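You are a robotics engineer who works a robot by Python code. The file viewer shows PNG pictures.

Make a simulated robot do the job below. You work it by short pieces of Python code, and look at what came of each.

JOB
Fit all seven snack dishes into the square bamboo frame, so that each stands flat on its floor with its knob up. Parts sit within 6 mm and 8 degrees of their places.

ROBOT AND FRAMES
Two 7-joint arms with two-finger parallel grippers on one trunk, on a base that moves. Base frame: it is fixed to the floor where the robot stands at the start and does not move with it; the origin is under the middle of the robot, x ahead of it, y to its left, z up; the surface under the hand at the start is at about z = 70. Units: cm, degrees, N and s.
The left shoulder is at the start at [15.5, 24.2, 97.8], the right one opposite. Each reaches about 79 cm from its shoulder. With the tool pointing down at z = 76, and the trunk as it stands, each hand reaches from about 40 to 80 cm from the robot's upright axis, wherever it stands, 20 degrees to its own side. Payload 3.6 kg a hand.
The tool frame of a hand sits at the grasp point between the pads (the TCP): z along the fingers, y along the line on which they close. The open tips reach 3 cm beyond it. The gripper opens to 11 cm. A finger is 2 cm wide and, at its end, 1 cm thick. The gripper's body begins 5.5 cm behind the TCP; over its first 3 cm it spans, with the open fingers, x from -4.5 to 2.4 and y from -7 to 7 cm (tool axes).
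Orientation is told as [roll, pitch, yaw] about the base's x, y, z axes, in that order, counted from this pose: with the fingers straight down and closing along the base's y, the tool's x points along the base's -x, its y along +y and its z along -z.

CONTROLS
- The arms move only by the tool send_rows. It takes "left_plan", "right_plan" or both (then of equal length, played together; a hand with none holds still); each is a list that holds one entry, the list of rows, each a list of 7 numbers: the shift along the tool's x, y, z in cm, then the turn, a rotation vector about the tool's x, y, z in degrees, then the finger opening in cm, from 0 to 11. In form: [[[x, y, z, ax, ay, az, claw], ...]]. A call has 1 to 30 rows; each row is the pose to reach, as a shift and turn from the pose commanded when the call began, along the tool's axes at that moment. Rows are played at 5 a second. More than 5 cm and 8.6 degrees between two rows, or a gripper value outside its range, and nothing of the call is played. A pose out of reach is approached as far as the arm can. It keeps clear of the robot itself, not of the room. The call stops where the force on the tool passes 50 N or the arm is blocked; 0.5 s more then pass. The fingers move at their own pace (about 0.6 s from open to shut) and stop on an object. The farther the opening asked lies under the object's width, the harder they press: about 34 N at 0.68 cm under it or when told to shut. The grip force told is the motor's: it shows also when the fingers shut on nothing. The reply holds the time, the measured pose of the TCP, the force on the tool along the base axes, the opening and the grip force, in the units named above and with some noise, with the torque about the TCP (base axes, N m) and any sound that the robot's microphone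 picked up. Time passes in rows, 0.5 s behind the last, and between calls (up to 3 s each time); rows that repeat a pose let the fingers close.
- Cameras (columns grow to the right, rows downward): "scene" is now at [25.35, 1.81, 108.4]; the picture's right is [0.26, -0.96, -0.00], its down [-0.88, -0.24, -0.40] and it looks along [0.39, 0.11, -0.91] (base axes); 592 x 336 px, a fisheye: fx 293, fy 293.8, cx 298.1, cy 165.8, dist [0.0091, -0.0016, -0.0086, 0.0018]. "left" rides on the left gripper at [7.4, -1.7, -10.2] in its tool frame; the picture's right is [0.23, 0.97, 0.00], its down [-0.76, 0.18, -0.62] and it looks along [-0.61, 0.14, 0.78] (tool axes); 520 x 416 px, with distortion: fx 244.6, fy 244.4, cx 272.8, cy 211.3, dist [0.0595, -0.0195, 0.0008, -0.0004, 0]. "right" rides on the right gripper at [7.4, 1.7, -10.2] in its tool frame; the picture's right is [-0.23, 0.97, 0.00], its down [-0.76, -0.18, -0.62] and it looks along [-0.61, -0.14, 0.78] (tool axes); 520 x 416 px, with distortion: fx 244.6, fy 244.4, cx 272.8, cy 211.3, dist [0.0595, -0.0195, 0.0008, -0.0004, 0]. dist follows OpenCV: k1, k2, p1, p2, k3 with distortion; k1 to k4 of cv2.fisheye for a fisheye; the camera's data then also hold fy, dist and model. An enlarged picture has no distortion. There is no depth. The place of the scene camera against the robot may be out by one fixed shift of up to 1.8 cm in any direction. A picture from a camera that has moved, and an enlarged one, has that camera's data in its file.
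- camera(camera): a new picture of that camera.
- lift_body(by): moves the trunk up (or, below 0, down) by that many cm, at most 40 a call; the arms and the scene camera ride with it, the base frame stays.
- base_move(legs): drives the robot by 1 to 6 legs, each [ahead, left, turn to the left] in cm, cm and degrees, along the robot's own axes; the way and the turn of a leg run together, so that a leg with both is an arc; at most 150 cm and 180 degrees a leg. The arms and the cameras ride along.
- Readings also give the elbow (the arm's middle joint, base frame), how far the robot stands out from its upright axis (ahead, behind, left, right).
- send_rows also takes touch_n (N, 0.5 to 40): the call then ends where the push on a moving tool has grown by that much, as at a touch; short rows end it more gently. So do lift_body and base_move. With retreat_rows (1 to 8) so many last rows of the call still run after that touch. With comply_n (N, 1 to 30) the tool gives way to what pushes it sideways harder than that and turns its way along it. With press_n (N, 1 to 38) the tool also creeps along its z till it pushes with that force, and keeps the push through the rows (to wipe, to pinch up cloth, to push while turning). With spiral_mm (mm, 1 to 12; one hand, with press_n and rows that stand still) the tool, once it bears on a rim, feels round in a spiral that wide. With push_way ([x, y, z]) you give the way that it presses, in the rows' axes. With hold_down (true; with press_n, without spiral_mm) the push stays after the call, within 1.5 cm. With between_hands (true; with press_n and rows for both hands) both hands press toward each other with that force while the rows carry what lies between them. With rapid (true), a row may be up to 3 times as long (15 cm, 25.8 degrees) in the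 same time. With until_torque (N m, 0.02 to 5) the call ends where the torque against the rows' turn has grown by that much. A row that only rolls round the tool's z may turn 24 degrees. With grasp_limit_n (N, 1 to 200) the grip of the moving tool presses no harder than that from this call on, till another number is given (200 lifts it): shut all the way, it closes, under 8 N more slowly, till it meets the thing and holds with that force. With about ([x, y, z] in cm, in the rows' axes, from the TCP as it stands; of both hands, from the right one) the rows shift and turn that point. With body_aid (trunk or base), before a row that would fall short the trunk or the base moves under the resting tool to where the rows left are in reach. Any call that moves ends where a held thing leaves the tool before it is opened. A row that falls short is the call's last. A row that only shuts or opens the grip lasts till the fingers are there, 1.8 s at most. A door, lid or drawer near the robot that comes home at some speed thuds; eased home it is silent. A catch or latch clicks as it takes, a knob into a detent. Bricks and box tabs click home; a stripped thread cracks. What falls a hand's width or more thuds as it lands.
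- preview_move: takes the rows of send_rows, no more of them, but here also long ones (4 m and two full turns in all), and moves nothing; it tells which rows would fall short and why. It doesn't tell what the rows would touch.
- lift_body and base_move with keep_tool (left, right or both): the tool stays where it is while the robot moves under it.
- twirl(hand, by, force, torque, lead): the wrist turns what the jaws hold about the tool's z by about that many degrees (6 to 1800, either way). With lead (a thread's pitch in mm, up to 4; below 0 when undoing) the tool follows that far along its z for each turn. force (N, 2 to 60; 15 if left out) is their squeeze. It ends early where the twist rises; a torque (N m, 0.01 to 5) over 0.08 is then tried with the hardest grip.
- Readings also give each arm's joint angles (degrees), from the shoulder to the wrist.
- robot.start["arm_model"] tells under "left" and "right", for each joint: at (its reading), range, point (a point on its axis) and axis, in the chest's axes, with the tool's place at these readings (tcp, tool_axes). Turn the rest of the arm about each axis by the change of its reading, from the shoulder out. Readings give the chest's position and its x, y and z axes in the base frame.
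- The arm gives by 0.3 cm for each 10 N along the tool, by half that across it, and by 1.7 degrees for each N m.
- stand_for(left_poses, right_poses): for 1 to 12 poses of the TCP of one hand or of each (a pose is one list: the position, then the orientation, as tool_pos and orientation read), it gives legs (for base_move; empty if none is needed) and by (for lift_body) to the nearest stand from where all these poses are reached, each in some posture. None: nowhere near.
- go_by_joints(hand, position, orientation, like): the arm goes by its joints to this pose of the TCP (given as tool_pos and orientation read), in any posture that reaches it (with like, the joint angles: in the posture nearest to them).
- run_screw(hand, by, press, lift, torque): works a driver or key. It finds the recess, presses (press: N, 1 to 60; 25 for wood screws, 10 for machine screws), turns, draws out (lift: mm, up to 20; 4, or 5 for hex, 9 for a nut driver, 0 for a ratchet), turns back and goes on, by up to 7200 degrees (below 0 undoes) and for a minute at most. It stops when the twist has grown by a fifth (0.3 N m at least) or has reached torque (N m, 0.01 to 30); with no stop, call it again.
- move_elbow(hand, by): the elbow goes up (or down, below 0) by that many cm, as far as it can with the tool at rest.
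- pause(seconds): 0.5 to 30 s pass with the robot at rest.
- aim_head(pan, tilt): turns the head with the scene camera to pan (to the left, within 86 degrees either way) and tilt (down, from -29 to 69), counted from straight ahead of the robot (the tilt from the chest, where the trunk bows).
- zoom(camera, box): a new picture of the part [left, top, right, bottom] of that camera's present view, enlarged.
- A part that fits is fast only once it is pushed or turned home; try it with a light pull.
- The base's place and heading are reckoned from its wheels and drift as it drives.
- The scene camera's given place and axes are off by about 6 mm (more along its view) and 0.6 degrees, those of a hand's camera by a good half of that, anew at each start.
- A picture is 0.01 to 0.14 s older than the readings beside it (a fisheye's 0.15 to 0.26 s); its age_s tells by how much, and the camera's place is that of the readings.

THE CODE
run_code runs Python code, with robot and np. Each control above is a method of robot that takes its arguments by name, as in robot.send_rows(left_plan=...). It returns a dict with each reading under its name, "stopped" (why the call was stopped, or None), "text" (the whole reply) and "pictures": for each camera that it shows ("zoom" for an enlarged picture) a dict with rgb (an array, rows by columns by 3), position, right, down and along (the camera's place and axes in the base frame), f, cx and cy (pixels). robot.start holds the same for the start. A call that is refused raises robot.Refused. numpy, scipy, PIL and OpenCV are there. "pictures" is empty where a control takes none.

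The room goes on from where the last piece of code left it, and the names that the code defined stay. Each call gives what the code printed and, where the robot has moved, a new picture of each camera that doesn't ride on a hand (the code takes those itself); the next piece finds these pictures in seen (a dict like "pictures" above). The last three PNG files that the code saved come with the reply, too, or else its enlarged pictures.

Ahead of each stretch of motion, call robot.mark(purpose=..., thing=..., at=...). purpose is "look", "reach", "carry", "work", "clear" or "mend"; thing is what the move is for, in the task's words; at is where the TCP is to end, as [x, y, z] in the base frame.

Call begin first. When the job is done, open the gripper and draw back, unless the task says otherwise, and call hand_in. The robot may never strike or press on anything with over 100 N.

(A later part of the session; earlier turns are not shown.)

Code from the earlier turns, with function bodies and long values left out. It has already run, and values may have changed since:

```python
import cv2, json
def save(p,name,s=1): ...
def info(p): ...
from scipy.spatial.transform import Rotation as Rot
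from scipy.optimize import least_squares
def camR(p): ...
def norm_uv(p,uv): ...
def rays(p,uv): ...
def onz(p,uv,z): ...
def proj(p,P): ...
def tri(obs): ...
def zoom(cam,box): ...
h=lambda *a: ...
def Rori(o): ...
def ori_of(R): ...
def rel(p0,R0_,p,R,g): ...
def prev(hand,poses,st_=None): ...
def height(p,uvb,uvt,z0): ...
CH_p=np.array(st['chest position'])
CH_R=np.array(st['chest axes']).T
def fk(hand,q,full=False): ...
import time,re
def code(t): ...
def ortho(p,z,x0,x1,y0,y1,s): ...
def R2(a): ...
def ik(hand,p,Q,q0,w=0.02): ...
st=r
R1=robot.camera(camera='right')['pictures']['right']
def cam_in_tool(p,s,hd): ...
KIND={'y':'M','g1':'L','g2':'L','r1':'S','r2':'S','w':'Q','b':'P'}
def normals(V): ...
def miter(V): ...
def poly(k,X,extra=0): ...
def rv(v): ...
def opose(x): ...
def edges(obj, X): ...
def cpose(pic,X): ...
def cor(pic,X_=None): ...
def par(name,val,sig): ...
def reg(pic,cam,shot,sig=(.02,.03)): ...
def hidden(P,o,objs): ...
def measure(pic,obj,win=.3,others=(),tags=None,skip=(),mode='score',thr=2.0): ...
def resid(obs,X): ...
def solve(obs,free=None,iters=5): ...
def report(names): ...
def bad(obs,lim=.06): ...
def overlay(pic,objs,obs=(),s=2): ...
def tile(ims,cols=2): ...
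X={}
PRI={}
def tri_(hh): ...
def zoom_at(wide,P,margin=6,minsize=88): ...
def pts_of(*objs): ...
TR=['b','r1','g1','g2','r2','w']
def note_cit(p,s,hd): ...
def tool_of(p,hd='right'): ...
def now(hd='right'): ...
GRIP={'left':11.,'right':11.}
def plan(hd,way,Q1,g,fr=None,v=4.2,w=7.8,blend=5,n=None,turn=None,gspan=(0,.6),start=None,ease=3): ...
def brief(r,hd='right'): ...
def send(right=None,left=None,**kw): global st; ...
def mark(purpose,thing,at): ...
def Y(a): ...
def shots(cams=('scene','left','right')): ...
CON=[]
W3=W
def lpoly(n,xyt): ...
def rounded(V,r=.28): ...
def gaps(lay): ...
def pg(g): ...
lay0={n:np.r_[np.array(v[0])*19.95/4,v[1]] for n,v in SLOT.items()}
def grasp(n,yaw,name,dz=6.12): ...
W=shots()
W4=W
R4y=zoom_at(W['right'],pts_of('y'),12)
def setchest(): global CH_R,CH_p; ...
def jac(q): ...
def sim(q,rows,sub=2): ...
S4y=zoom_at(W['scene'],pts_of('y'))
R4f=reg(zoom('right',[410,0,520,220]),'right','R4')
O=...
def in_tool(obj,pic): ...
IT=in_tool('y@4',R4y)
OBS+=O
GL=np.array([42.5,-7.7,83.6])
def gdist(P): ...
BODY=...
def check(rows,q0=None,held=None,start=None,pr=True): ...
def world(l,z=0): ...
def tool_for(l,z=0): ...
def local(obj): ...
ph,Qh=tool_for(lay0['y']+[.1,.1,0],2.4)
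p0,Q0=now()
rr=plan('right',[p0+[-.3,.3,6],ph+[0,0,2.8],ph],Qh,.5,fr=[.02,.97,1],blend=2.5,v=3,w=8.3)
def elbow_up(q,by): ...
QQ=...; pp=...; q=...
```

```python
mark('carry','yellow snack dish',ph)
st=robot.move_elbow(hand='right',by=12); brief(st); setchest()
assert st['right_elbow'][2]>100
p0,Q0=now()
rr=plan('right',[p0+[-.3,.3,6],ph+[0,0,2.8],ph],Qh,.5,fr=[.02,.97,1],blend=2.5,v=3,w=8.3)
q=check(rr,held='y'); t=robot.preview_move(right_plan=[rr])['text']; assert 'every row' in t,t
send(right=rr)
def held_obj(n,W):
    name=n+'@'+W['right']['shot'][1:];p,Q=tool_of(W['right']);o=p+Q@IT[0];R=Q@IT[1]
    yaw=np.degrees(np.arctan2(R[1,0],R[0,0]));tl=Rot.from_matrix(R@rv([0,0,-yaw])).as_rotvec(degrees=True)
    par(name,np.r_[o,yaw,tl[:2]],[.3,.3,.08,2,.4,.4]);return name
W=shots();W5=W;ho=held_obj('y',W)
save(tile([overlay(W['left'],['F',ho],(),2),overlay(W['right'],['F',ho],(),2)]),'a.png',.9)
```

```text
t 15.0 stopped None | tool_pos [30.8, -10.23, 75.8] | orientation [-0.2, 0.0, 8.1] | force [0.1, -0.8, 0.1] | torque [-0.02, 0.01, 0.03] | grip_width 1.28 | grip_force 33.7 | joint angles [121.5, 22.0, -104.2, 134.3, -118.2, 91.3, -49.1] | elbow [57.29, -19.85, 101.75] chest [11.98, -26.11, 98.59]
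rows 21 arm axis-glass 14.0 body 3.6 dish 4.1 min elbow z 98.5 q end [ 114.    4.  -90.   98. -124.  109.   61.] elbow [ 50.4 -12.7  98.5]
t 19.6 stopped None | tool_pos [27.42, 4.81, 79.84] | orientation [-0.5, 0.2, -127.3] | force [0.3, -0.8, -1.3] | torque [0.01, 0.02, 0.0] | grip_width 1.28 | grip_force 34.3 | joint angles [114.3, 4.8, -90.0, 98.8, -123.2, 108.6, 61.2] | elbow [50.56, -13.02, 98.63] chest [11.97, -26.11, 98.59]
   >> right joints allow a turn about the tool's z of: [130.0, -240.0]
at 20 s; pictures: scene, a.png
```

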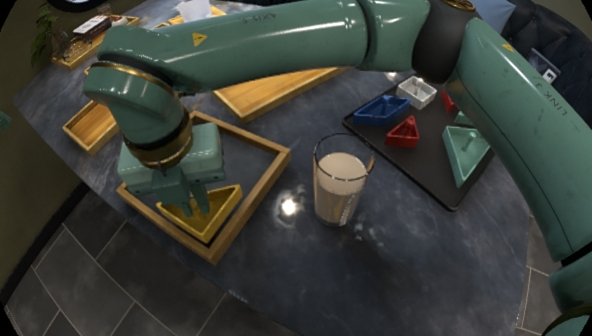

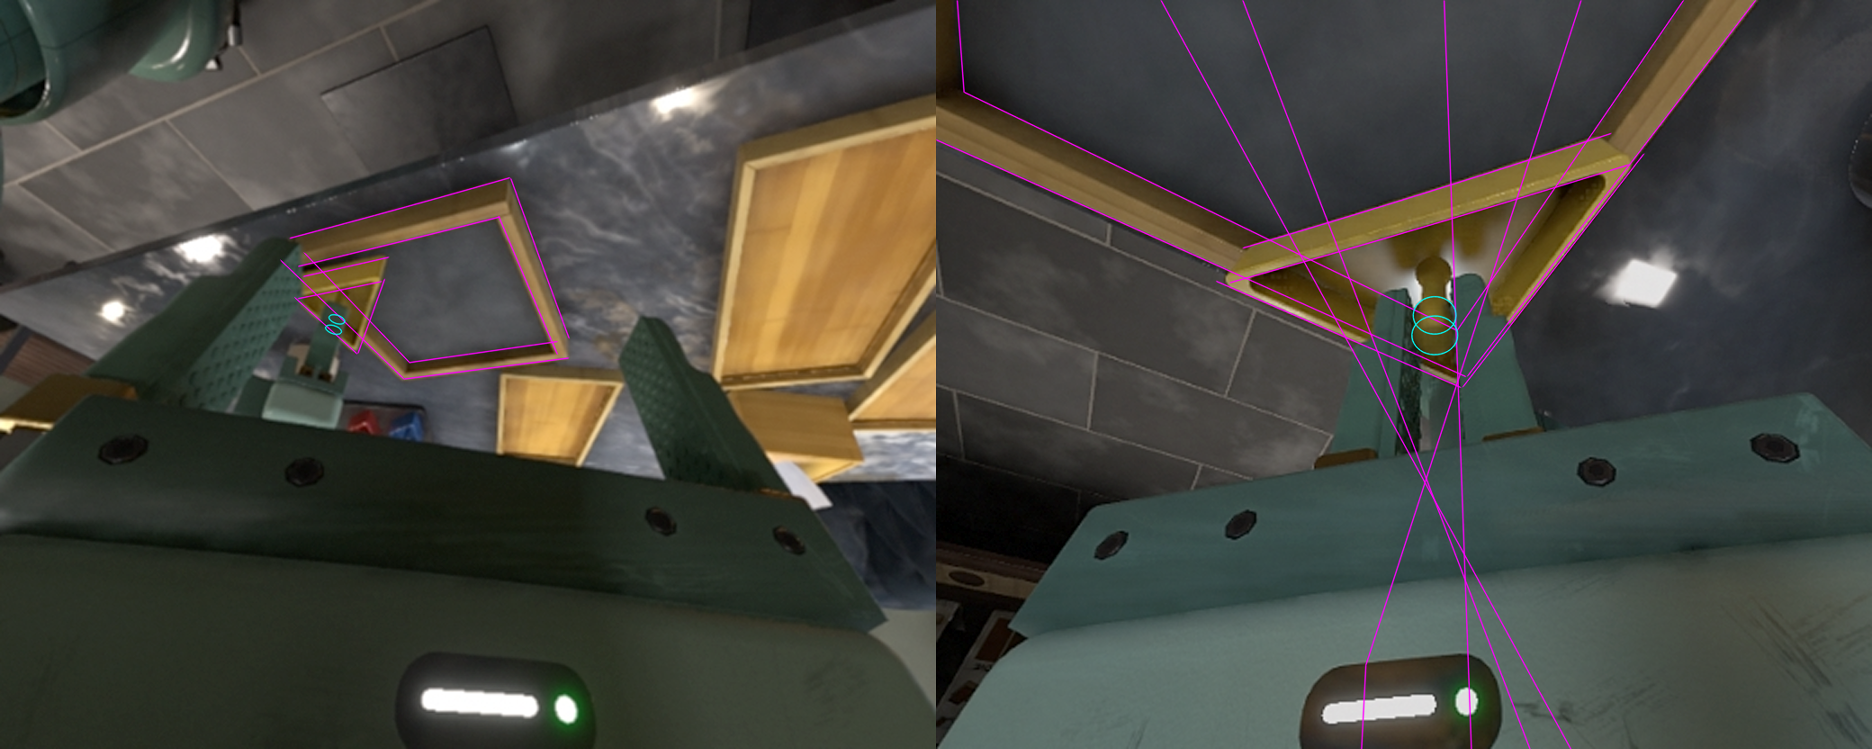

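```python
import itertools
def addmask(pic,W):
    q=cor(pic);m=np.zeros(pic['rgb'].shape[:2],np.uint8)
    for hd in ('left','right'):
        p,Q=tool_of(W[hd],hd);g=st[hd+'_grip_width']/2
        boxes=[((-1.15,1.15),(s*(g-.2),s*(g+1.3)),(0,3.3)) for s in (1,-1)]+[((-1.3,1.3),(s*(g-.2),s*(g+1.9)),(-5.5,1.0)) for s in (1,-1)]+[((-4.5,2.4 if pic['cam']!=hd else 1.7),(-7,7),(-5.5,-6 if pic['cam']==hd else -11))]
        for b in boxes:
            P=np.array(list(itertools.product(*b)))@Q.T+p; P=P[(P-q['position'])@q['along']>.5]
            if len(P)>2: cv2.fillConvexPoly(m,cv2.convexHull(np.clip(proj(q,P),-2e4,2e4).astype(np.int32)),1)
    pic['mask']=m>0; return pic
def Z(W,cam,P,margin=8): return addmask(zoom_at(W[cam],P,margin),W)
def ZB(W,cam,box): return addmask(reg(zoom(cam,box),cam,W[cam]['shot']),W)
S5=Z(W,'scene',pts_of(ho),25);L5=Z(W,'left',pts_of(ho),25);R5=Z(W,'right',pts_of(ho),20);R5a=ZB(W,'right',[0,0,200,160]);R5b=ZB(W,'right',[340,0,480,110])
S5f=Z(W,'scene',pts_of('F'));L5f=Z(W,'left',pts_of('F'))
S5t=Z(W,'scene',pts_of('b','w','r1'))
for win in (.25,.1):
    O=sum([measure(p,'F',win,[ho]) for p in (S5f,L5f,R5a,R5b)],[])+sum([measure(p,ho,win) for p in (S5,L5,R5)],[])+sum([measure(S5t,n,win,TR) for n in ('b','w','r1')],[])
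    solve(OBS+O,iters=3); bad(O,.04)
report([ho,'F','shape','fshape','right','left','scene','R5','L5','S5'])
print(local(ho),lay0['y'],in_tool(ho,R5)); pg(gaps({'y':local(ho)}))
save(tile([overlay(p,[ho,'F'],O,1) for p in (S5,L5,R5,S5t)],2),'a.png',1.5)
```

```text
n 38 median abs 0.0085
   R5 y@5 ('ob', 1) [0.053 0.046]
n 38 median abs 0.0081
   L5 y@5 ('ot', 0) [0.044 0.013]
   R5 y@5 ('ob', 1) [0.054 0.044]
y@5      [  27.412    4.832   73.84  -123.414    0.033   -0.271] +- [0.022 0.021 0.044 0.149 0.255 0.25 ]
F        [32.782 13.018 71.35  11.509  0.     0.   ] +- [0.021 0.023 0.044 0.078 0.001 0.001]
shape    [19.712  0.045  2.563  0.3    0.002] +- [0.076 0.012 0.018 0.1   0.011]
fshape   [20.148  1.18   1.788  1.107] +- [0.028 0.009 0.017 0.02 ]
right    [-0.267  0.298  0.062 -0.019  0.255 -0.255] +- [0.031 0.037 0.052 0.068 0.062 0.064]
left     [ 0.295  0.224 -0.023 -0.093  0.727  0.079] +- [0.057 0.068 0.07  0.061 0.077 0.065]
scene    [ 1.135  0.278 -0.78  -0.372 -0.226 -0.326] +- [0.048 0.055 0.067 0.06  0.062 0.066]
R5       [-0.005 -0.007  0.029 -0.007  0.006  0.001] +- [0.019 0.019 0.019 0.03  0.03  0.029]
L5       [ 0.026 -0.009  0.019  0.03   0.055  0.022] +- [0.018 0.018 0.018 0.024 0.025 0.028]
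S5       [ 0.012 -0.001 -0.002  0.     0.018  0.002] +- [0.018 0.017 0.017 0.023 0.023 0.023]
[  -6.895   -6.949 -134.923] [  -7.053   -7.053 -135.   ] (array([-0.113,  0.08 ,  6.088]), array([[-0.998,  0.067, -0.001],
       [ 0.067,  0.998, -0.012],
       [-0.   , -0.012, -1.   ]]))
{'y-wallN': 3.3, 'y-wallR': 2.8}
at 20 s; pictures: a.png
```

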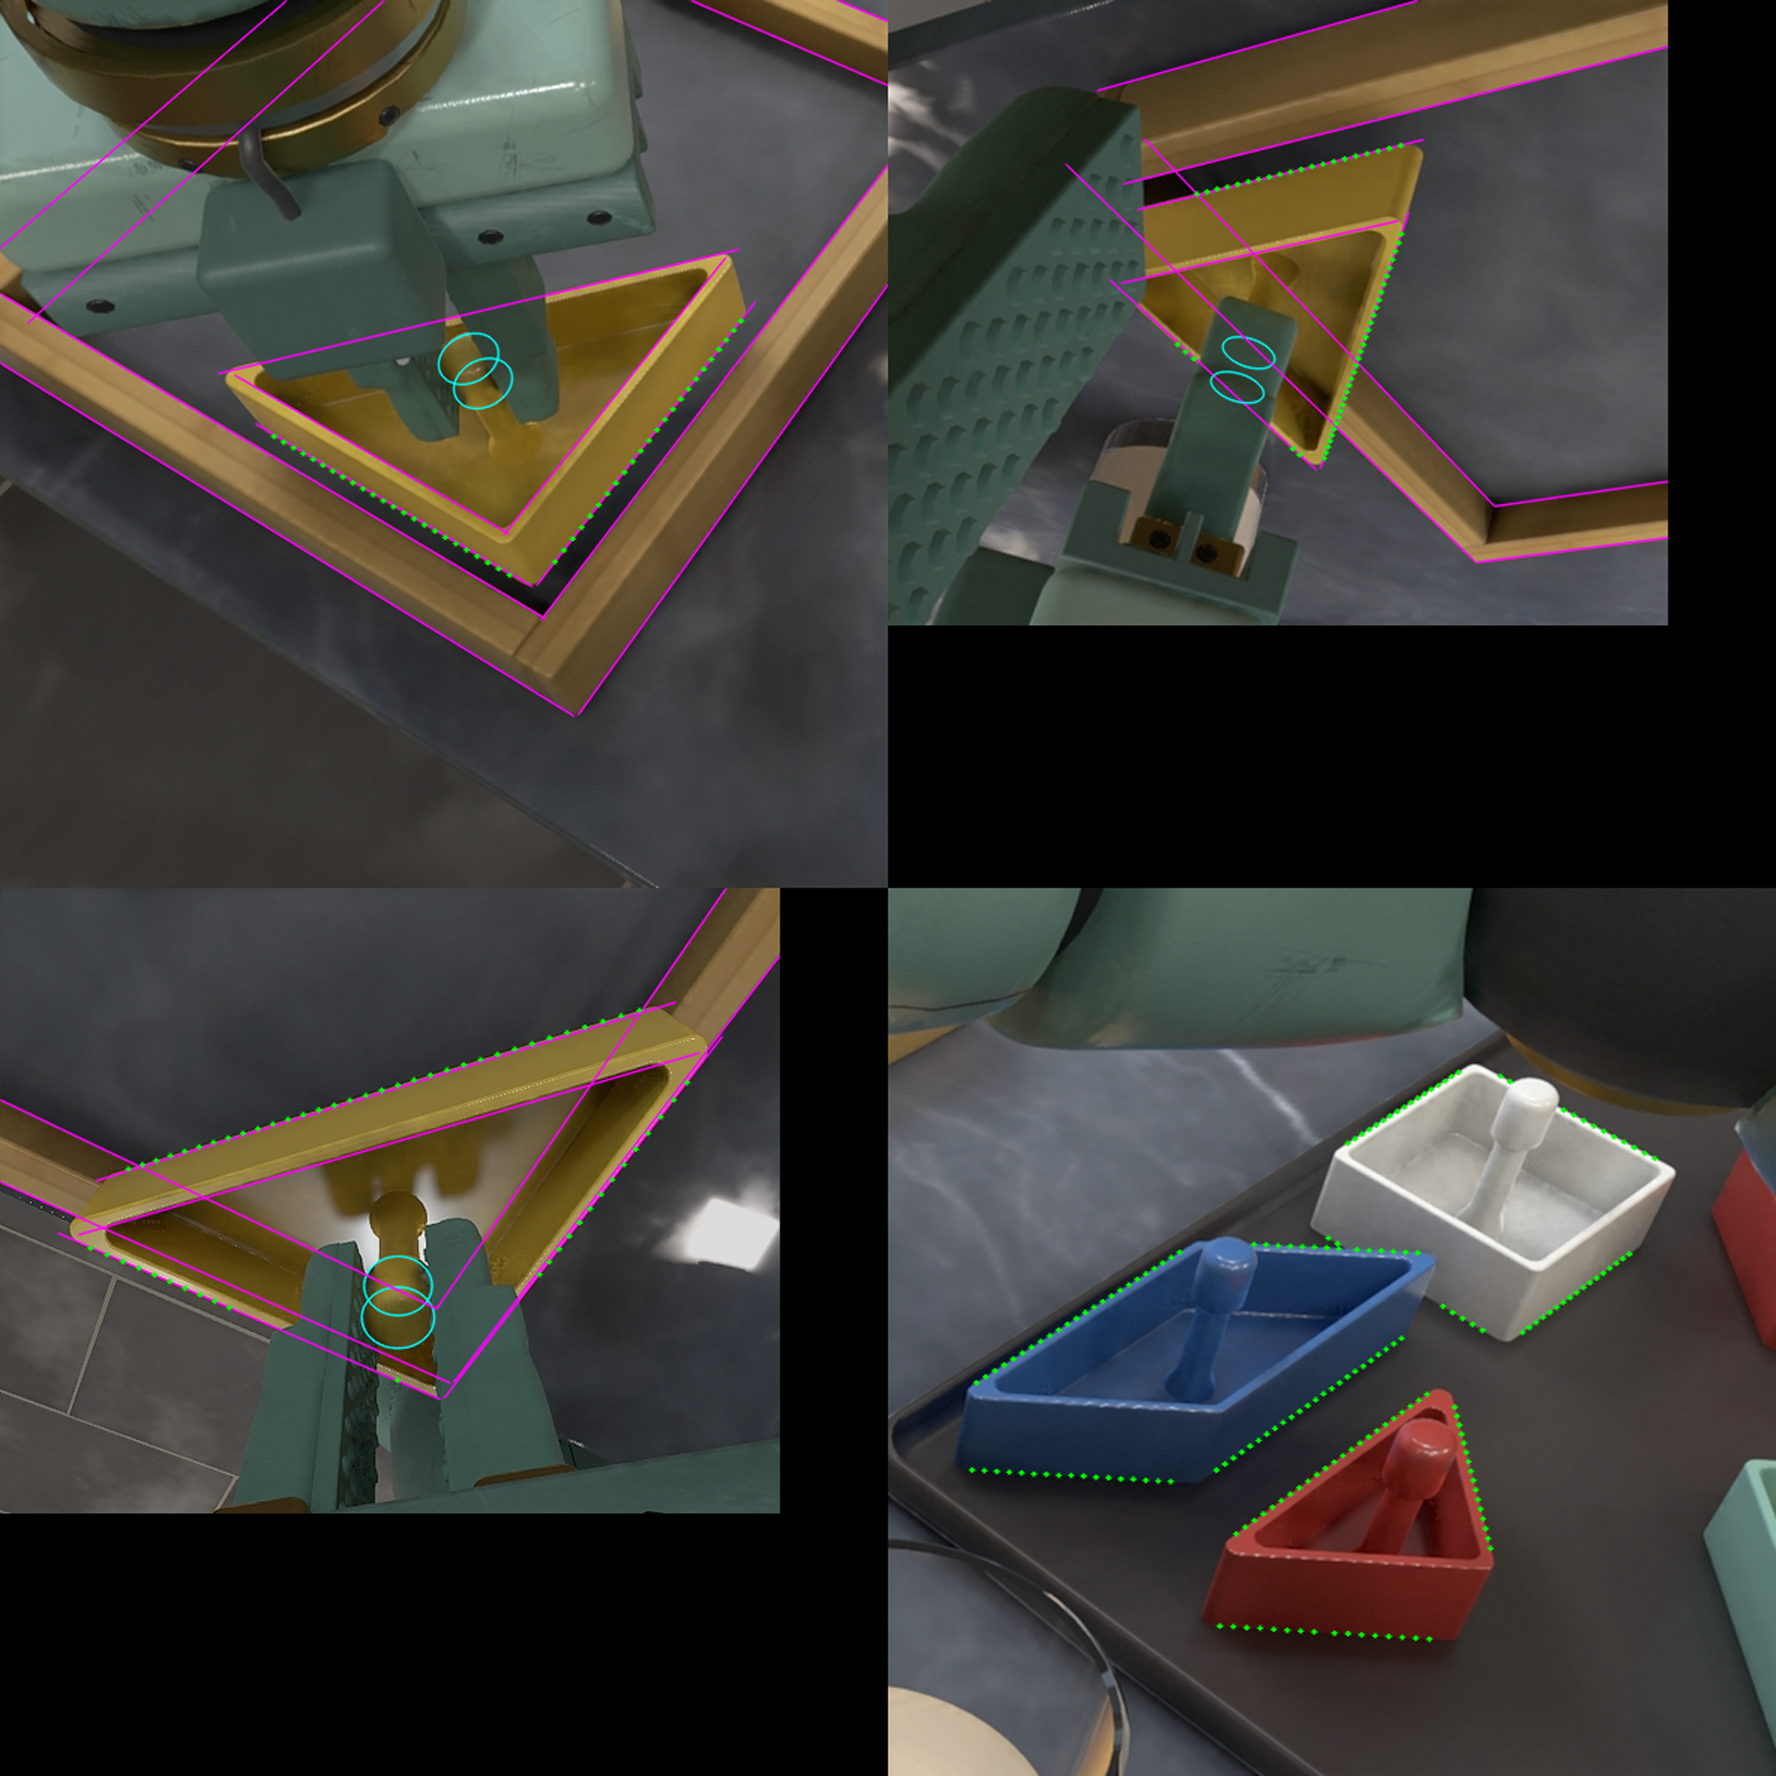

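```python
OBS+=O
for k_ in list(X):
    if re.fullmatch(r'[LRS]\d+',k_): PRI[k_][1][:]=[.03]*3+[.05]*3
reg.__defaults__=((.03,.05),)
solve(OBS,iters=3); IT=in_tool(ho,R5); print(local(ho),X[ho][2]-X['F'][2])
def lower(name,l_mid,z_mid,l_end,z_end,touch=5):
    pm,_=tool_for(l_mid,z_mid);pe,Qe=tool_for(l_end,z_end)
    rr=plan('right',[pm,pe],Qe,GRIP['right'],fr=[1,1],v=.45,blend=.3,ease=2)
    t=robot.preview_move(right_plan=[rr])['text']; assert 'every row' in t,t
    mark('carry',name,pe); send(right=rr,touch_n=touch); print('err',now()[0]-pe)
lower('yellow snack dish',[-6.98,-6.98,-135],1.6,[-7.12,-7.12,-135],.12)
PLACED=[]
def look_held(n,wins=(.2,.08),full=False):
    global W,ho,O,IT,ZP
    W=shots();ho=held_obj(n,W)
    ZP=[Z(W,'scene',pts_of(ho),20),Z(W,'left',pts_of(ho),20),Z(W,'right',pts_of(ho),20),Z(W,'scene',pts_of('F')),Z(W,'left',pts_of('F')),ZB(W,'right',[0,0,280,250]),ZB(W,'right',[250,0,520,240])]
    free=[ho]+[W[c]['shot'] for c in W]
    for win in wins:
        O=sum([measure(p,'F',win,[ho]+PLACED) for p in ZP[3:]],[])+sum([measure(p,ho,win,['F']+PLACED) for p in ZP[:3]],[])
        O+=sum([measure(p,m,min(win,.1),['F',ho]+PLACED) for p in ZP[3:] for m in PLACED],[])
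        solve(O,free,iters=4)
    bad(O,.045);report(free);IT=in_tool(ho,W['right'])
    print('edges on held',[(o['pic']['cam'][0],)+o['key'] for o in O if o['obj']==ho])
    print('local',local(ho),'height',round(X[ho][2]-X['F'][2],3),'in tool',IT[0],np.degrees(np.arctan2(IT[1][1,0],-IT[1][0,0])).round(2))
    pg(gaps({m.split('@')[0]:local(m) for m in PLACED+[ho]}))
    save(tile([overlay(p,[ho,'F'],O,1) for p in ZP[:3]],3),'a.png',1.1)
look_held('y')
```

```text
[  -6.888   -6.941 -134.928] 2.483804120868072
t 21.7 stopped None | tool_pos [27.18, 4.46, 77.33] | orientation [-0.5, 0.2, -127.3] | force [0.4, 1.1, -1.1] | torque [0.03, 0.0, 0.0] | grip_width 1.28 | grip_force 33.9 | joint angles [111.7, 4.8, -91.7, 99.3, -125.0, 106.5, 62.7] | elbow [50.26, -12.66, 97.31] chest [11.91, -26.17, 98.45]
   >> right joints allow a turn about the tool's z of: [130.0, -240.0]
err [-0.176  0.044 -0.105]
n 23 median abs 0.0069
y@6      [  27.278    4.633   71.432 -123.382    0.167   -0.337] +- [0.02  0.018 0.022 0.142 0.305 0.303]
S6       [ 0.019  0.001 -0.001 -0.004  0.041  0.   ] +- [0.025 0.025 0.024 0.03  0.03  0.044]
L6       [ 0.033 -0.     0.035  0.023  0.081  0.039] +- [0.024 0.024 0.022 0.027 0.028 0.04 ]
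R6       [ 0.146 -0.035 -0.002  0.03   0.113  0.095] +- [0.017 0.014 0.026 0.045 0.046 0.043]
edges on held [('l', 'ot', 0), ('l', 'ot', 1), ('r', 'ot', 0), ('r', 'ot', 2), ('r', 'ob', 1)]
local [  -7.079   -7.113 -134.832] height 0.081 in tool [-0.011  0.262  6.025] 3.89
{'y-wallN': 1.3, 'y-wallR': 1.1}
at 22 s; pictures: scene, a.png
```

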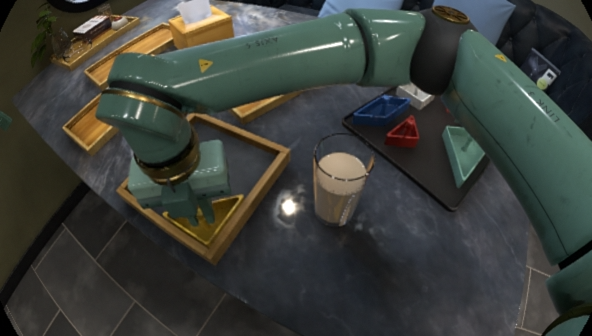

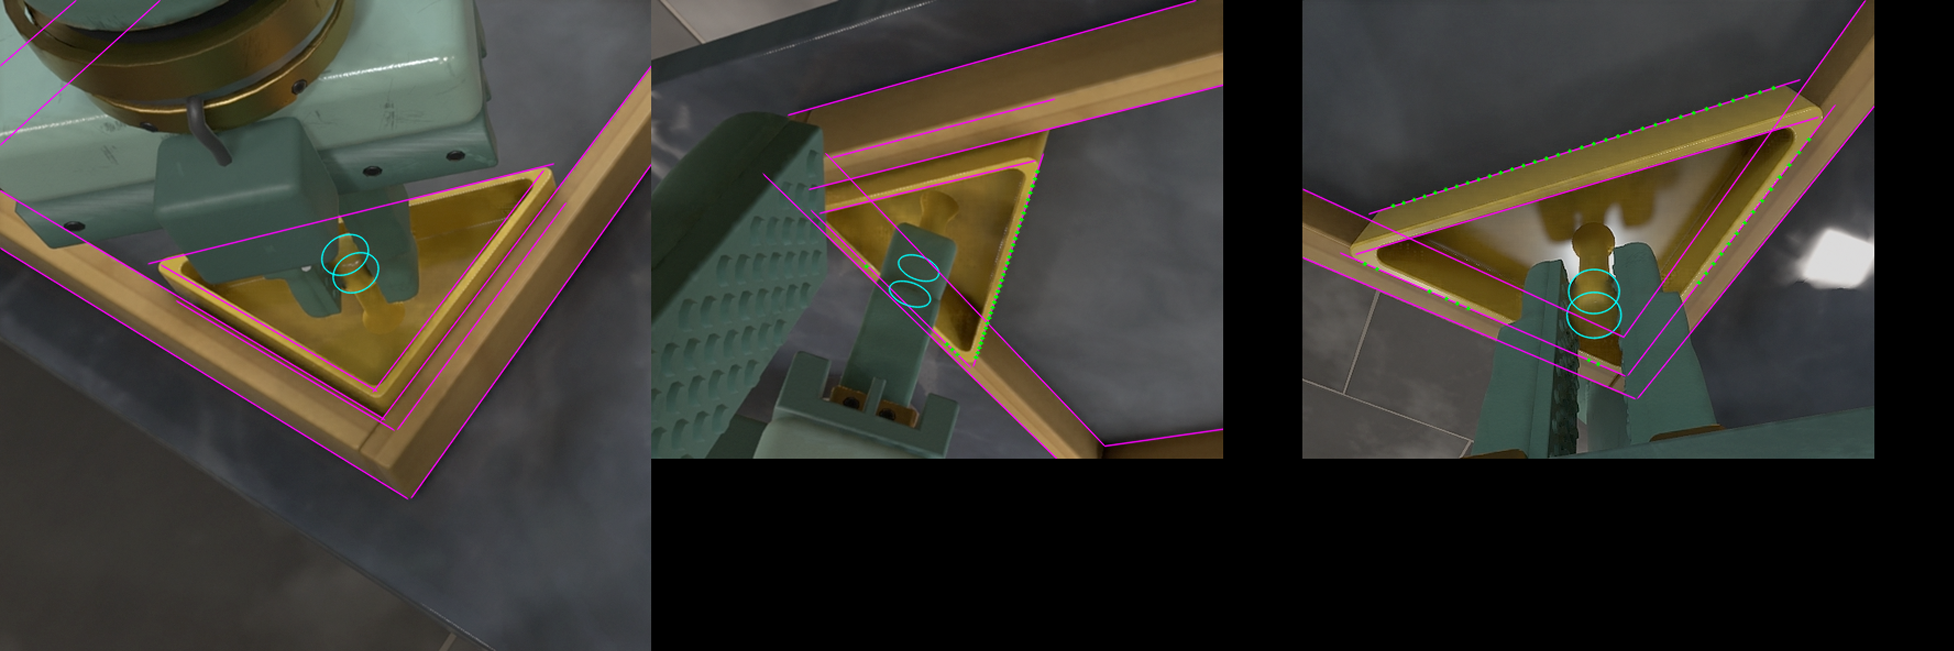

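```python
OBS+=O;W6=W
for k_ in list(X):
    if re.fullmatch(r'[LRS]\d+',k_): PRI[k_][1][:]=[.07]*3+[.1]*3
reg.__defaults__=((.07,.1),)
solve(OBS,iters=4);bad(OBS,.05)
report(['F','shape','fshape','right','left','scene','y','y@4','y@5','y@6']+TR)
for c in ('scene','left','right'):
    for Wk in (W3,W4,W5,W6):
        p=Wk[c];o,R=cpose(p,X);print(p['shot'],p['position'],p['along'],'|',o,R[:,2],X.get(p['shot']))
def tool_cor(pic):
    c=X[pic['shot']];R=camR(pic);R2_=R@rv(c[3:]);return tool_of(dict(position=pic['position']+R@c[:3],right=R2_[:,0],down=R2_[:,1],along=R2_[:,2]))
def in_tool(obj,pic):
    p,Q=tool_cor(pic);o,R=opose(X[obj]); return Q.T@(o-p),Q.T@R
for n,Wk in (('y@4',W4),('y@5',W5),('y@6',W6)): print(in_tool(n,Wk['right'])[0],tool_cor(Wk['right'])[0],ori_of(tool_cor(Wk['right'])[1]),local(n))
```

```text
n 165 median abs 0.0054
   S0 b ('ob', 3) [-0.113 -0.108]
   S0 r1 ('ob', 1) [-0.091 -0.09 ]
   R1 g1 ('ob', 1) [-0.165 -0.144]
F        [32.8   13.019 71.332 11.33  -0.     0.   ] +- [0.043 0.045 0.042 0.114 0.001 0.001]
shape    [19.661  0.042  2.569  0.3    0.005] +- [0.086 0.012 0.02  0.1   0.011]
fshape   [20.1    1.173  1.799  1.088] +- [0.047 0.009 0.016 0.018]
right    [-0.135  0.237  0.084 -0.019  0.068 -0.15 ] +- [0.056 0.055 0.069 0.096 0.107 0.103]
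left     [ 0.395  0.215  0.157 -0.069  0.547  0.177] +- [0.085 0.076 0.114 0.072 0.109 0.086]
scene    [ 1.023  0.266 -0.694 -0.423 -0.093 -0.179] +- [0.079 0.075 0.111 0.083 0.102 0.11 ]
y        [ 30.942 -10.291  70.121  11.285  -0.      0.   ] +- [0.042 0.042 0.04  0.14  0.001 0.001]
y@4      [30.894 -9.961 70.11  11.592  0.038  0.   ] +- [0.075 0.053 0.039 0.212 0.286 0.247]
y@5      [  27.42     4.878   73.813 -123.626    0.032   -0.175] +- [0.041 0.037 0.041 0.169 0.252 0.247]
y@6      [  27.296    4.651   71.404 -123.502    0.201   -0.191] +- [0.043 0.04  0.043 0.181 0.322 0.308]
b        [67.015 -2.633 70.571 -9.74   0.     0.   ] +- [0.093 0.079 0.06  0.141 0.001 0.001]
r1       [ 63.962  -9.567  70.591 -99.851  -0.     -0.   ] +- [0.089 0.075 0.06  0.174 0.001 0.001]
g1       [ 70.087 -20.987  70.589  80.237   0.     -0.   ] +- [0.111 0.096 0.061 0.143 0.001 0.001]
g2       [ 85.578 -21.928  70.578 -99.802  -0.     -0.   ] +- [0.15  0.123 0.064 0.152 0.001 0.001]
r2       [ 83.758 -13.119  70.574  80.218   0.     -0.   ] +- [0.143 0.113 0.063 0.315 0.001 0.001]
w        [78.503 -5.614 70.569 -9.773  0.     0.   ] +- [0.123 0.1   0.062 0.255 0.001 0.001]
S3 [ 21.71 -16.42 110.36] [ 0.474  0.394 -0.787] | [ 21.873 -17.614 110.743] [ 0.469  0.391 -0.792] [0. 0. 0. 0. 0. 0.]
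S4 [ 21.68 -16.43 110.43] [ 0.474  0.394 -0.787] | [ 21.842 -17.614 110.802] [ 0.469  0.391 -0.792] [-0.008  0.003  0.011  0.006 -0.007  0.004]
S5 [ 21.7  -16.41 110.38] [ 0.474  0.394 -0.788] | [ 21.867 -17.622 110.771] [ 0.469  0.391 -0.792] [ 0.016  0.002 -0.012 -0.003 -0.004 -0.   ]
S6 [ 21.7  -16.4  110.38] [ 0.474  0.394 -0.788] | [ 21.872 -17.607 110.766] [ 0.469  0.391 -0.792] [ 0.016 -0.    -0.003 -0.014  0.021  0.004]
L3 [ -2.62  26.19 101.71] [ 0.846 -0.188 -0.499] | [ -2.36   26.558 101.843] [ 0.849 -0.179 -0.497] [-0.001  0.028 -0.074 -0.075 -0.002  0.027]
L4 [ -2.77  26.18 101.86] [ 0.846 -0.188 -0.498] | [ -2.462  26.536 101.932] [ 0.849 -0.179 -0.498] [0. 0. 0. 0. 0. 0.]
L5 [ -2.76  26.19 101.86] [ 0.846 -0.188 -0.498] | [ -2.41   26.579 101.901] [ 0.849 -0.178 -0.498] [ 0.043 -0.005  0.045  0.02   0.065  0.058]
L6 [ -2.77  26.19 101.85] [ 0.846 -0.188 -0.498] | [ -2.414  26.583 101.898] [ 0.849 -0.178 -0.498] [0.047 0.003 0.046 0.019 0.071 0.044]
R3 [23.38 -9.89 92.09] [ 0.62  -0.054 -0.783] | [ 23.59  -10.051  92.198] [ 0.62  -0.053 -0.783] [-0.006  0.005 -0.03  -0.001  0.038 -0.138]
R4 [23.36 -9.3  85.99] [ 0.622 -0.059 -0.781] | [23.59  -9.487 86.155] [ 0.623 -0.058 -0.78 ] [-0.032  0.058 -0.058 -0.019 -0.028 -0.006]
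R5 [33.41  9.62 89.92] [-0.485 -0.392 -0.782] | [33.023  9.607 89.916] [-0.486 -0.392 -0.781] [-0.102 -0.     0.112 -0.025 -0.044  0.026]
R6 [33.05  9.5  87.48] [-0.485 -0.391 -0.782] | [32.856  9.39  87.532] [-0.484 -0.393 -0.782] [ 0.095 -0.033  0.013  0.001  0.074  0.011]
[0.05  0.159 5.959] [ 30.961 -10.083  76.069] [-0.275 -0.009  8.075] [ -6.383 -22.158   0.263]
[0.015 0.138 6.006] [27.336  4.904 79.819] [  -0.533    0.142 -127.324] [  -6.874   -6.925 -134.955]
[0.025 0.146 6.022] [27.191  4.676 77.428] [  -0.455    0.18  -127.235] [  -7.04    -7.123 -134.832]
at 22 s; pictures: none, as the robot has not moved
```

```python
def reading(hd='right'): return tool_of(robot.camera(camera=hd)['pictures'][hd],hd)
CUR=[tool_cor(W['right'])]; IT=in_tool(ho,W['right'])
def now(hd='right'): return CUR[0] if hd=='right' else reading(hd)
def go(rows,**kw):
    t=robot.preview_move(right_plan=[rows])['text']; assert 'every row' in t,t
    p,Q=CUR[0]; send(right=rows,**kw); r=rows[-1]
    CUR[0]=(p+Q@r[:3],Q@rv(r[3:6])); m=reading(); print('   reading - expected',m[0]-CUR[0][0])
    if st['stopped'] or np.linalg.norm(m[0]-CUR[0][0])>.6: CUR[0]=m; raise RuntimeError('stopped/short: '+str(st['stopped']))
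NAME={'y':'yellow snack dish','g1':'first green snack dish','g2':'second green snack dish','b':'blue snack dish','r1':'first red snack dish','r2':'second red snack dish','w':'white snack dish'}
def release(n,l_end,rise=5.5):
    pe,Qe=tool_for(l_end,-.03);p0,Q0=now();g=GRIP['right']
    r=rel(p0,Q0,pe,Qe,g); print('last step',np.round(r,2))
    rows=[[float(x*.6) for x in r[:6]]+[g],[float(x) for x in r]]
    mark('carry',NAME[n],pe); go(rows)
    rows=[[0,0,0,0,0,0,gg] for gg in (1.3,1.9,2.6,3.0)]+[[0,0,-float(rise*f),0,0,0,3.0] for f in (.08,.28,.58,.86,1)]
    mark('clear',NAME[n],pe+[0,0,rise]); go(rows)
    name=n+'@p';o,R=world(l_end);par(name,np.r_[o,X['F'][3]+l_end[2],0,0],[.3,.3,.02,2,1e-3,1e-3]);PLACED.append(name)
    if n in TR: TR.remove(n)
def look_placed(wins=(.15,.07)):
    global W,O,ZP
    W=shots();last=PLACED[-1]
    ZP=[Z(W,'scene',pts_of(last),20),Z(W,'left',pts_of(last),20),Z(W,'right',pts_of(last),20),Z(W,'scene',pts_of('F')),Z(W,'left',pts_of('F')),ZB(W,'right',[0,0,280,250]),ZB(W,'right',[250,0,520,240])]
    free=PLACED+[W[c]['shot'] for c in W]
    for m in PLACED[:-1]: par(m,X[m],[.03,.03,.02,.2,1e-3,1e-3])
    for win in wins:
        O=sum([measure(p,'F',max(win,.12),PLACED) for p in ZP[3:]],[])
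        solve(O,free,iters=3)
        O+=sum([measure(p,last,win,['F']+PLACED) for p in ZP[:3]],[])+sum([measure(p,m,min(win,.1),['F']+PLACED) for p in ZP[3:] for m in PLACED[:-1]],[])
        solve(O,free,iters=4)
    bad(O,.045);report(free);CUR[0]=tool_cor(W['right'])
    for m in PLACED: print(m,local(m))
    pg(gaps({m.split('@')[0]:local(m) for m in PLACED}))
    save(tile([overlay(p,[last,'F'],O,1) for p in ZP[:3]],3),'b.png',1.1)
def fetch_plan(n,yaw,via,dz=6.05):
    G=X[n][:3]+[0,0,dz]-Y(yaw)@[.03,.145,0];p0,Q0=now()
    way=[np.array(v,float) for v in via]+[G+[0,0,7.5],G]
    c=np.cumsum(np.linalg.norm(np.diff(np.vstack([p0,way]),axis=0),axis=1));fr=np.minimum(1,c/c[-2])
    rows=plan('right',way,Y(yaw),3.4,fr=fr,v=4.4,blend=9,ease=4)
    check(rows);return rows,G
def shut(n):
    go([[0,0,0,0,0,0,g] for g in (2.3,1.7,1.1,.5,.5)])
release('y',[-7.11,-7.12,-135])
look_placed()
rr,G=fetch_plan('g1',-125,[[53,6,86]])
```

```text
last step [-0.02 -0.04  0.1   0.03 -0.27  0.17  0.5 ]
t 22.3 stopped None | tool_pos [27.05, 4.52, 77.24] | orientation [-0.3, -0.1, -127.2] | force [1.2, -0.8, 3.4] | torque [-0.12, -0.25, -0.01] | grip_width 1.32 | grip_force 34.3 | joint angles [111.7, 4.4, -91.8, 98.7, -124.8, 106.7, 62.4] | elbow [50.29, -12.77, 97.21] chest [11.91, -26.22, 98.46]
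   >> right joints allow a turn about the tool's z of: [130.0, -240.0]
   reading - expected [-0.005 -0.095  0.083]
t 25.2 stopped None | tool_pos [27.23, 4.39, 82.63] | orientation [-0.6, -0.4, -127.5] | force [0.7, -0.2, 0.7] | torque [0.03, -0.03, 0.02] | grip_width 2.99 | grip_force 0.2 | joint angles [117.5, 4.8, -88.1, 98.7, -120.4, 110.9, 60.2] | elbow [50.55, -12.54, 100.36] chest [11.91, -26.18, 98.45]
   >> right joints allow a turn about the tool's z of: [130.0, -230.0]
   reading - expected [ 0.124 -0.172 -0.141]
n 26 median abs 0.0058
y@p      [  27.215    4.709   71.378 -123.471    0.      -0.   ] +- [0.015 0.012 0.012 0.112 0.001 0.001]
S7       [ 0.006  0.008  0.     0.001  0.022 -0.022] +- [0.052 0.052 0.039 0.06  0.063 0.065]
L7       [ 0.045 -0.001  0.035  0.019  0.065  0.093] +- [0.043 0.044 0.032 0.049 0.052 0.055]
R7       [-0.137 -0.006  0.042 -0.068 -0.052 -0.056] +- [0.034 0.03  0.034 0.084 0.082 0.056]
y@p [  -7.108   -7.051 -134.801]
{'y-wallN': 0.8, 'y-wallR': 1.5}
rows 19 arm axis-glass 17.5 body 6.1 dish 99.0 min elbow z 98.9 q end [ 125.   79. -108.  105. -121.  101.   -6.] elbow [ 62.4 -48.7  98.9]
at 25 s; pictures: scene, b.png
```

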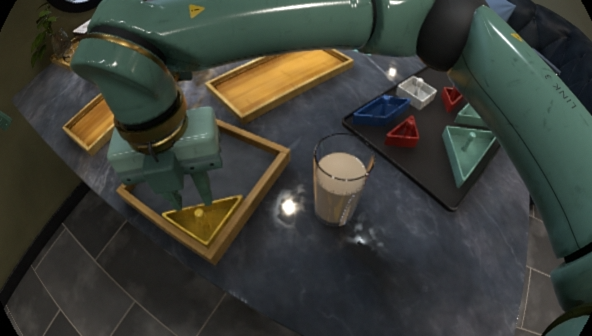

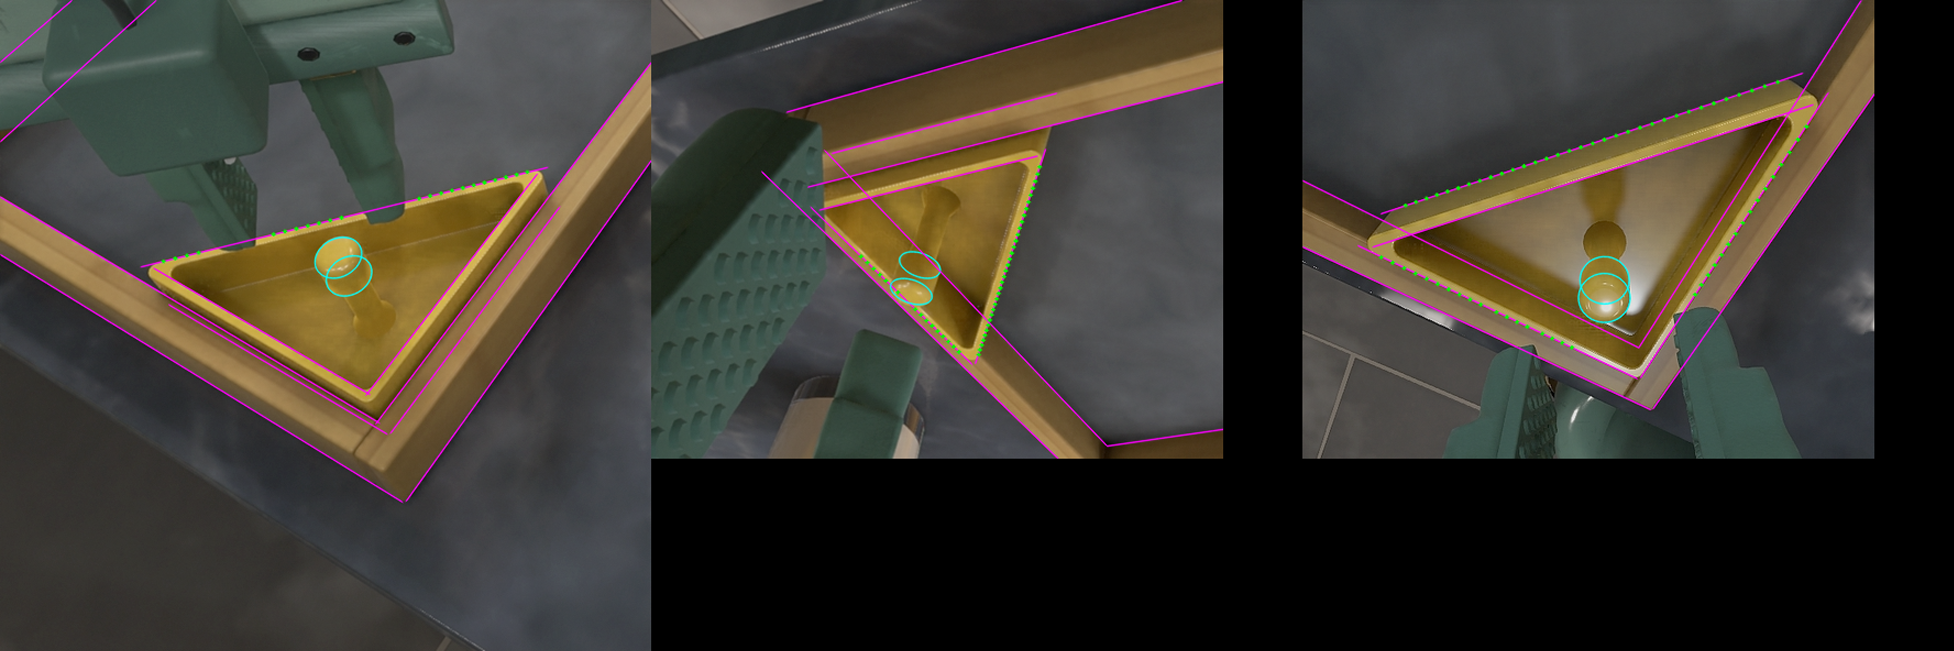

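```python
OBS+=[o for o in O if o['obj']=='F']
ZF=.06
def look_src(n,wins=(.35,.1)):
    global W,O,ZP
    W=shots()
    ZP=[Z(W,'right',pts_of(n),20),Z(W,'scene',pts_of(n),10),ZB(W,'right',[0,0,280,250]),ZB(W,'right',[250,0,520,240])]
    sh=W['right']['shot']
    for win in wins:
        O=measure(ZP[0],n,win,TR)+sum([measure(p,m,win,TR) for p in ZP[2:] for m in TR if m!=n],[])
        solve(O,[sh],iters=3)
    bad(O,.045);report([sh]);it=in_tool(n,W['right']);print('knob in tool',it[0],'cur',CUR[0][0],tool_cor(W['right'])[0])
    save(tile([overlay(p,TR,O,1) for p in (ZP[0],ZP[1],W['right'])],3),'c.png',1.1)
    return it[0]
mark('reach',NAME['g1'],G);go(rr)
k=look_src('g1')
```

```text
t 29.4 stopped None | tool_pos [69.88, -21.23, 76.53] | orientation [0.0, 0.0, -124.9] | force [-0.9, -0.2, -1.1] | torque [-0.01, -0.01, 0.0] | grip_width 3.31 | grip_force 0.0 | joint angles [122.4, 79.3, -105.4, 105.4, -121.2, 101.5, -5.8] | elbow [62.39, -49.17, 98.4] chest [11.93, -26.2, 98.45]
   >> right joints allow a turn about the tool's z of: [180.0, -170.0]
   reading - expected [-0.042 -0.183 -0.093]
n 7 median abs 0.0065
   R8 g1 ('ob', 2) [-0.068 -0.043]
   R8 g2 ('ob', 2) [-0.059 -0.045]
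R8       [-0.272  0.06  -0.029 -0.042 -0.239 -0.026] +- [0.025 0.025 0.017 0.087 0.071 0.047]
knob in tool [0.166 0.411 6.021] cur [ 69.951 -20.928  76.639] [ 69.666 -20.893  76.612]
at 29 s; pictures: scene, c.png
```

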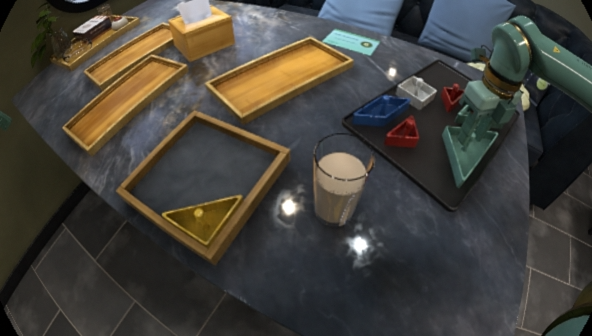

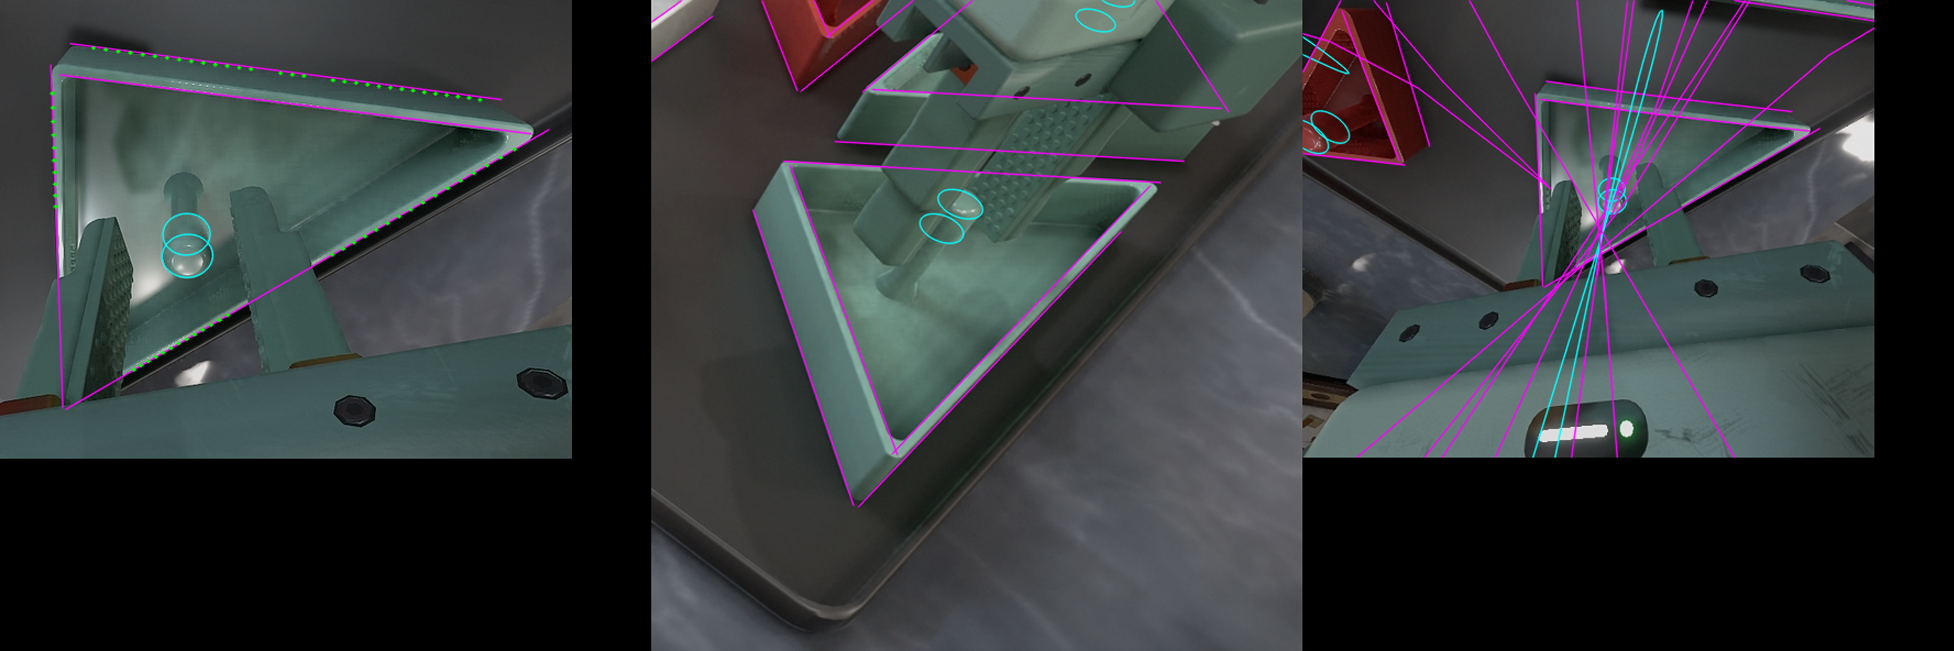

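```python
OBS+=O; PRI[W['right']['shot']][1][:3]=.1
Sx=Z(W,'scene',pts_of('F'));Lx=Z(W,'left',pts_of('F'));Sy=Z(W,'scene',pts_of('y@p'))
par('y@q',X['y@p'],[.3,.3,.2,2,1e-3,1e-3])
OBS+=measure(Sx,'F',.1,PLACED)+measure(Lx,'F',.2,PLACED)+measure(Sy,'y@q',.1,['F'])+measure(Lx,'y@q',.15,['F'])
solve(OBS,iters=3);bad(OBS,.05);report(['F','shape','fshape','right','y@q',W['right']['shot']]+TR)
def shut(n):
    global W,ho,O,IT,ZP
    k=in_tool(n,W['right'])[0];CUR[0]=tool_cor(W['right']);d=np.array([k[0]-.03,k[1]-.14,0]);print('centre by',d)
    mark('reach',NAME[n],CUR[0][0]+CUR[0][1]@d)
    go([[float(x*f) for x in d]+[0,0,0,g] for f,g in ((.6,2.6),(1,1.9),(1,1.3),(1,.5),(1,.5))])
    IT=in_tool(n,W['right']);IT=(IT[0]-d,IT[1])
    W=shots();ho=held_obj(n,W);R_=Z(W,'right',pts_of(ho),20)
    PRI[ho][1][:]=[.3,.3,.03,3,.15,.15]
    for win in (.25,.08):
        O=measure(R_,ho,win,[m for m in TR if m!=n]);solve(O,[ho],iters=3)
    bad(O,.045);print('before',IT[0],np.degrees(np.arctan2(IT[1][1,0],-IT[1][0,0])));IT=in_tool(ho,W['right']);print('after',IT[0],np.degrees(np.arctan2(IT[1][1,0],-IT[1][0,0])))
    save(overlay(R_,[ho],O,1),'a.png',1.5)
def carry_plan(n,l,zh,via):
    ph,Qh=tool_for(l,zh);p0,Q0=now()
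    way=[p0+[0,0,8.5]]+[np.array(v,float) for v in via]+[ph+[0,0,5.0],ph]
    c=np.cumsum(np.linalg.norm(np.diff(np.vstack([p0,way]),axis=0),axis=1));fr=np.clip((c-c[0])/(c[-2]-c[0]),0,1)
    rows=plan('right',way,Qh,GRIP['right'],fr=fr,v=3.8,w=8.2,blend=8,ease=4)
    check(rows,held=n);print(ph,ori_of(Qh),robot.preview_move(right_plan=[rows])['text']);return rows,ph
shut('g1')
lay={'y':local('y@p'),'g1':[5.94,.14,180],'g2':[.14,5.94,-90],'b':[2.55,-7.55,0],'r1':[-7.97,5.27,0],'w':[-5.07,.2,45],'r2':[0,-2.8,90]}
pg(gaps(lay))
rr,ph=carry_plan('g1',[5.7,.1,180],2.5,[[57,8,86]])
```

```text
n 211 median abs 0.0054
   S0 b ('ob', 3) [-0.098 -0.093]
   S0 r1 ('ob', 1) [-0.079 -0.081]
   S0 g2 ('ob', 2) [0.048 0.052]
   R1 g1 ('ob', 1) [-0.125 -0.103]
   S5 y@5 ('ob', 2) [0.05  0.049]
F        [32.826 13.032 71.339 11.321 -0.     0.   ] +- [0.038 0.039 0.041 0.084 0.001 0.001]
shape    [19.666  0.037  2.603  0.3    0.017] +- [0.072 0.011 0.017 0.1   0.01 ]
fshape   [20.162  1.173  1.809  1.085] +- [0.035 0.008 0.013 0.016]
right    [-0.184  0.254  0.011 -0.072  0.02  -0.146] +- [0.044 0.046 0.057 0.085 0.088 0.08 ]
y@q      [  27.21     4.713   71.371 -123.481    0.      -0.   ] +- [0.082 0.047 0.056 0.167 0.001 0.001]
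R8       [-0.095  0.006 -0.056 -0.005 -0.05  -0.004] +- [0.079 0.068 0.058 0.094 0.085 0.07 ]
b        [67.167 -2.664 70.533 -9.747  0.     0.   ] +- [0.062 0.056 0.055 0.115 0.001 0.001]
r1       [ 64.098  -9.623  70.553 -99.89   -0.      0.   ] +- [0.058 0.053 0.054 0.146 0.001 0.001]
g1       [ 70.225 -21.08   70.564  80.204   0.     -0.   ] +- [0.071 0.065 0.055 0.109 0.001 0.001]
g2       [ 85.843 -22.024  70.522 -99.803  -0.     -0.   ] +- [0.097 0.085 0.059 0.128 0.001 0.001]
r2       [ 83.97  -13.193  70.535  80.222   0.     -0.   ] +- [0.099 0.08  0.058 0.301 0.001 0.001]
w        [78.693 -5.661 70.532 -9.787  0.     0.   ] +- [0.084 0.07  0.057 0.246 0.001 0.001]
centre by [0.124 0.192 0.   ]
t 30.8 stopped None | tool_pos [70.14, -21.25, 76.74] | orientation [0.0, -0.1, -125.0] | force [-0.5, -0.8, -0.8] | torque [0.01, -0.04, -0.02] | grip_width 1.35 | grip_force 33.1 | joint angles [122.5, 79.1, -105.3, 104.6, -121.1, 101.8, -6.5] | elbow [62.52, -49.11, 98.71] chest [11.93, -26.2, 98.45]
   >> left_mean force: [0.27, -0.45, 0.14]
   >> right_mean force: [0.13, 0.1, 0.07]
   >> right joints allow a turn about the tool's z of: [180.0, -170.0]
   reading - expected [ 0.048 -0.236  0.176]
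n 3 median abs 0.009
before [0.029 0.139 6.027] -154.73035258727518
after [0.017 0.102 6.079] -154.79645757520683
{'y-wallN': 0.8, 'y-wallR': 1.7, 'g1-wallL': 5.9, 'g1-wallR': 8.7, 'g1-wallF': 1.0, 'g2-wallL': 1.0, 'g2-wallN': 8.7, 'g2-wallF': 5.9, 'b-wallR': 1.1, 'b-wallF': 6.4, 'r1-wallL': 3.8, 'r1-wallN': 1.1, 'w-wallN': 2.6, 'y-b': 2.0, 'y-w': 3.1, 'y-r2': 7.8, 'g1-g2': 1.3, 'g1-b': 3.6, 'g1-w': 6.7, 'g1-r2': 2.4, 'g2-r1': 1.7, 'g2-w': 2.7, 'g2-r2': 4.5, 'b-r2': 3.3, 'r1-w': 2.0, 'w-r2': 2.7}
rows 21 arm axis-glass 17.2 body 10.4 dish 7.6 min elbow z 98.8 q end [ 120.    3. -100.   69. -111.  101.  -79.] elbow [ 49.8 -12.6 101.6]
[38.384 14.131 79.918] [  0.145   0.001 -13.883] every row is in reach
at 31 s; pictures: scene, a.png
```

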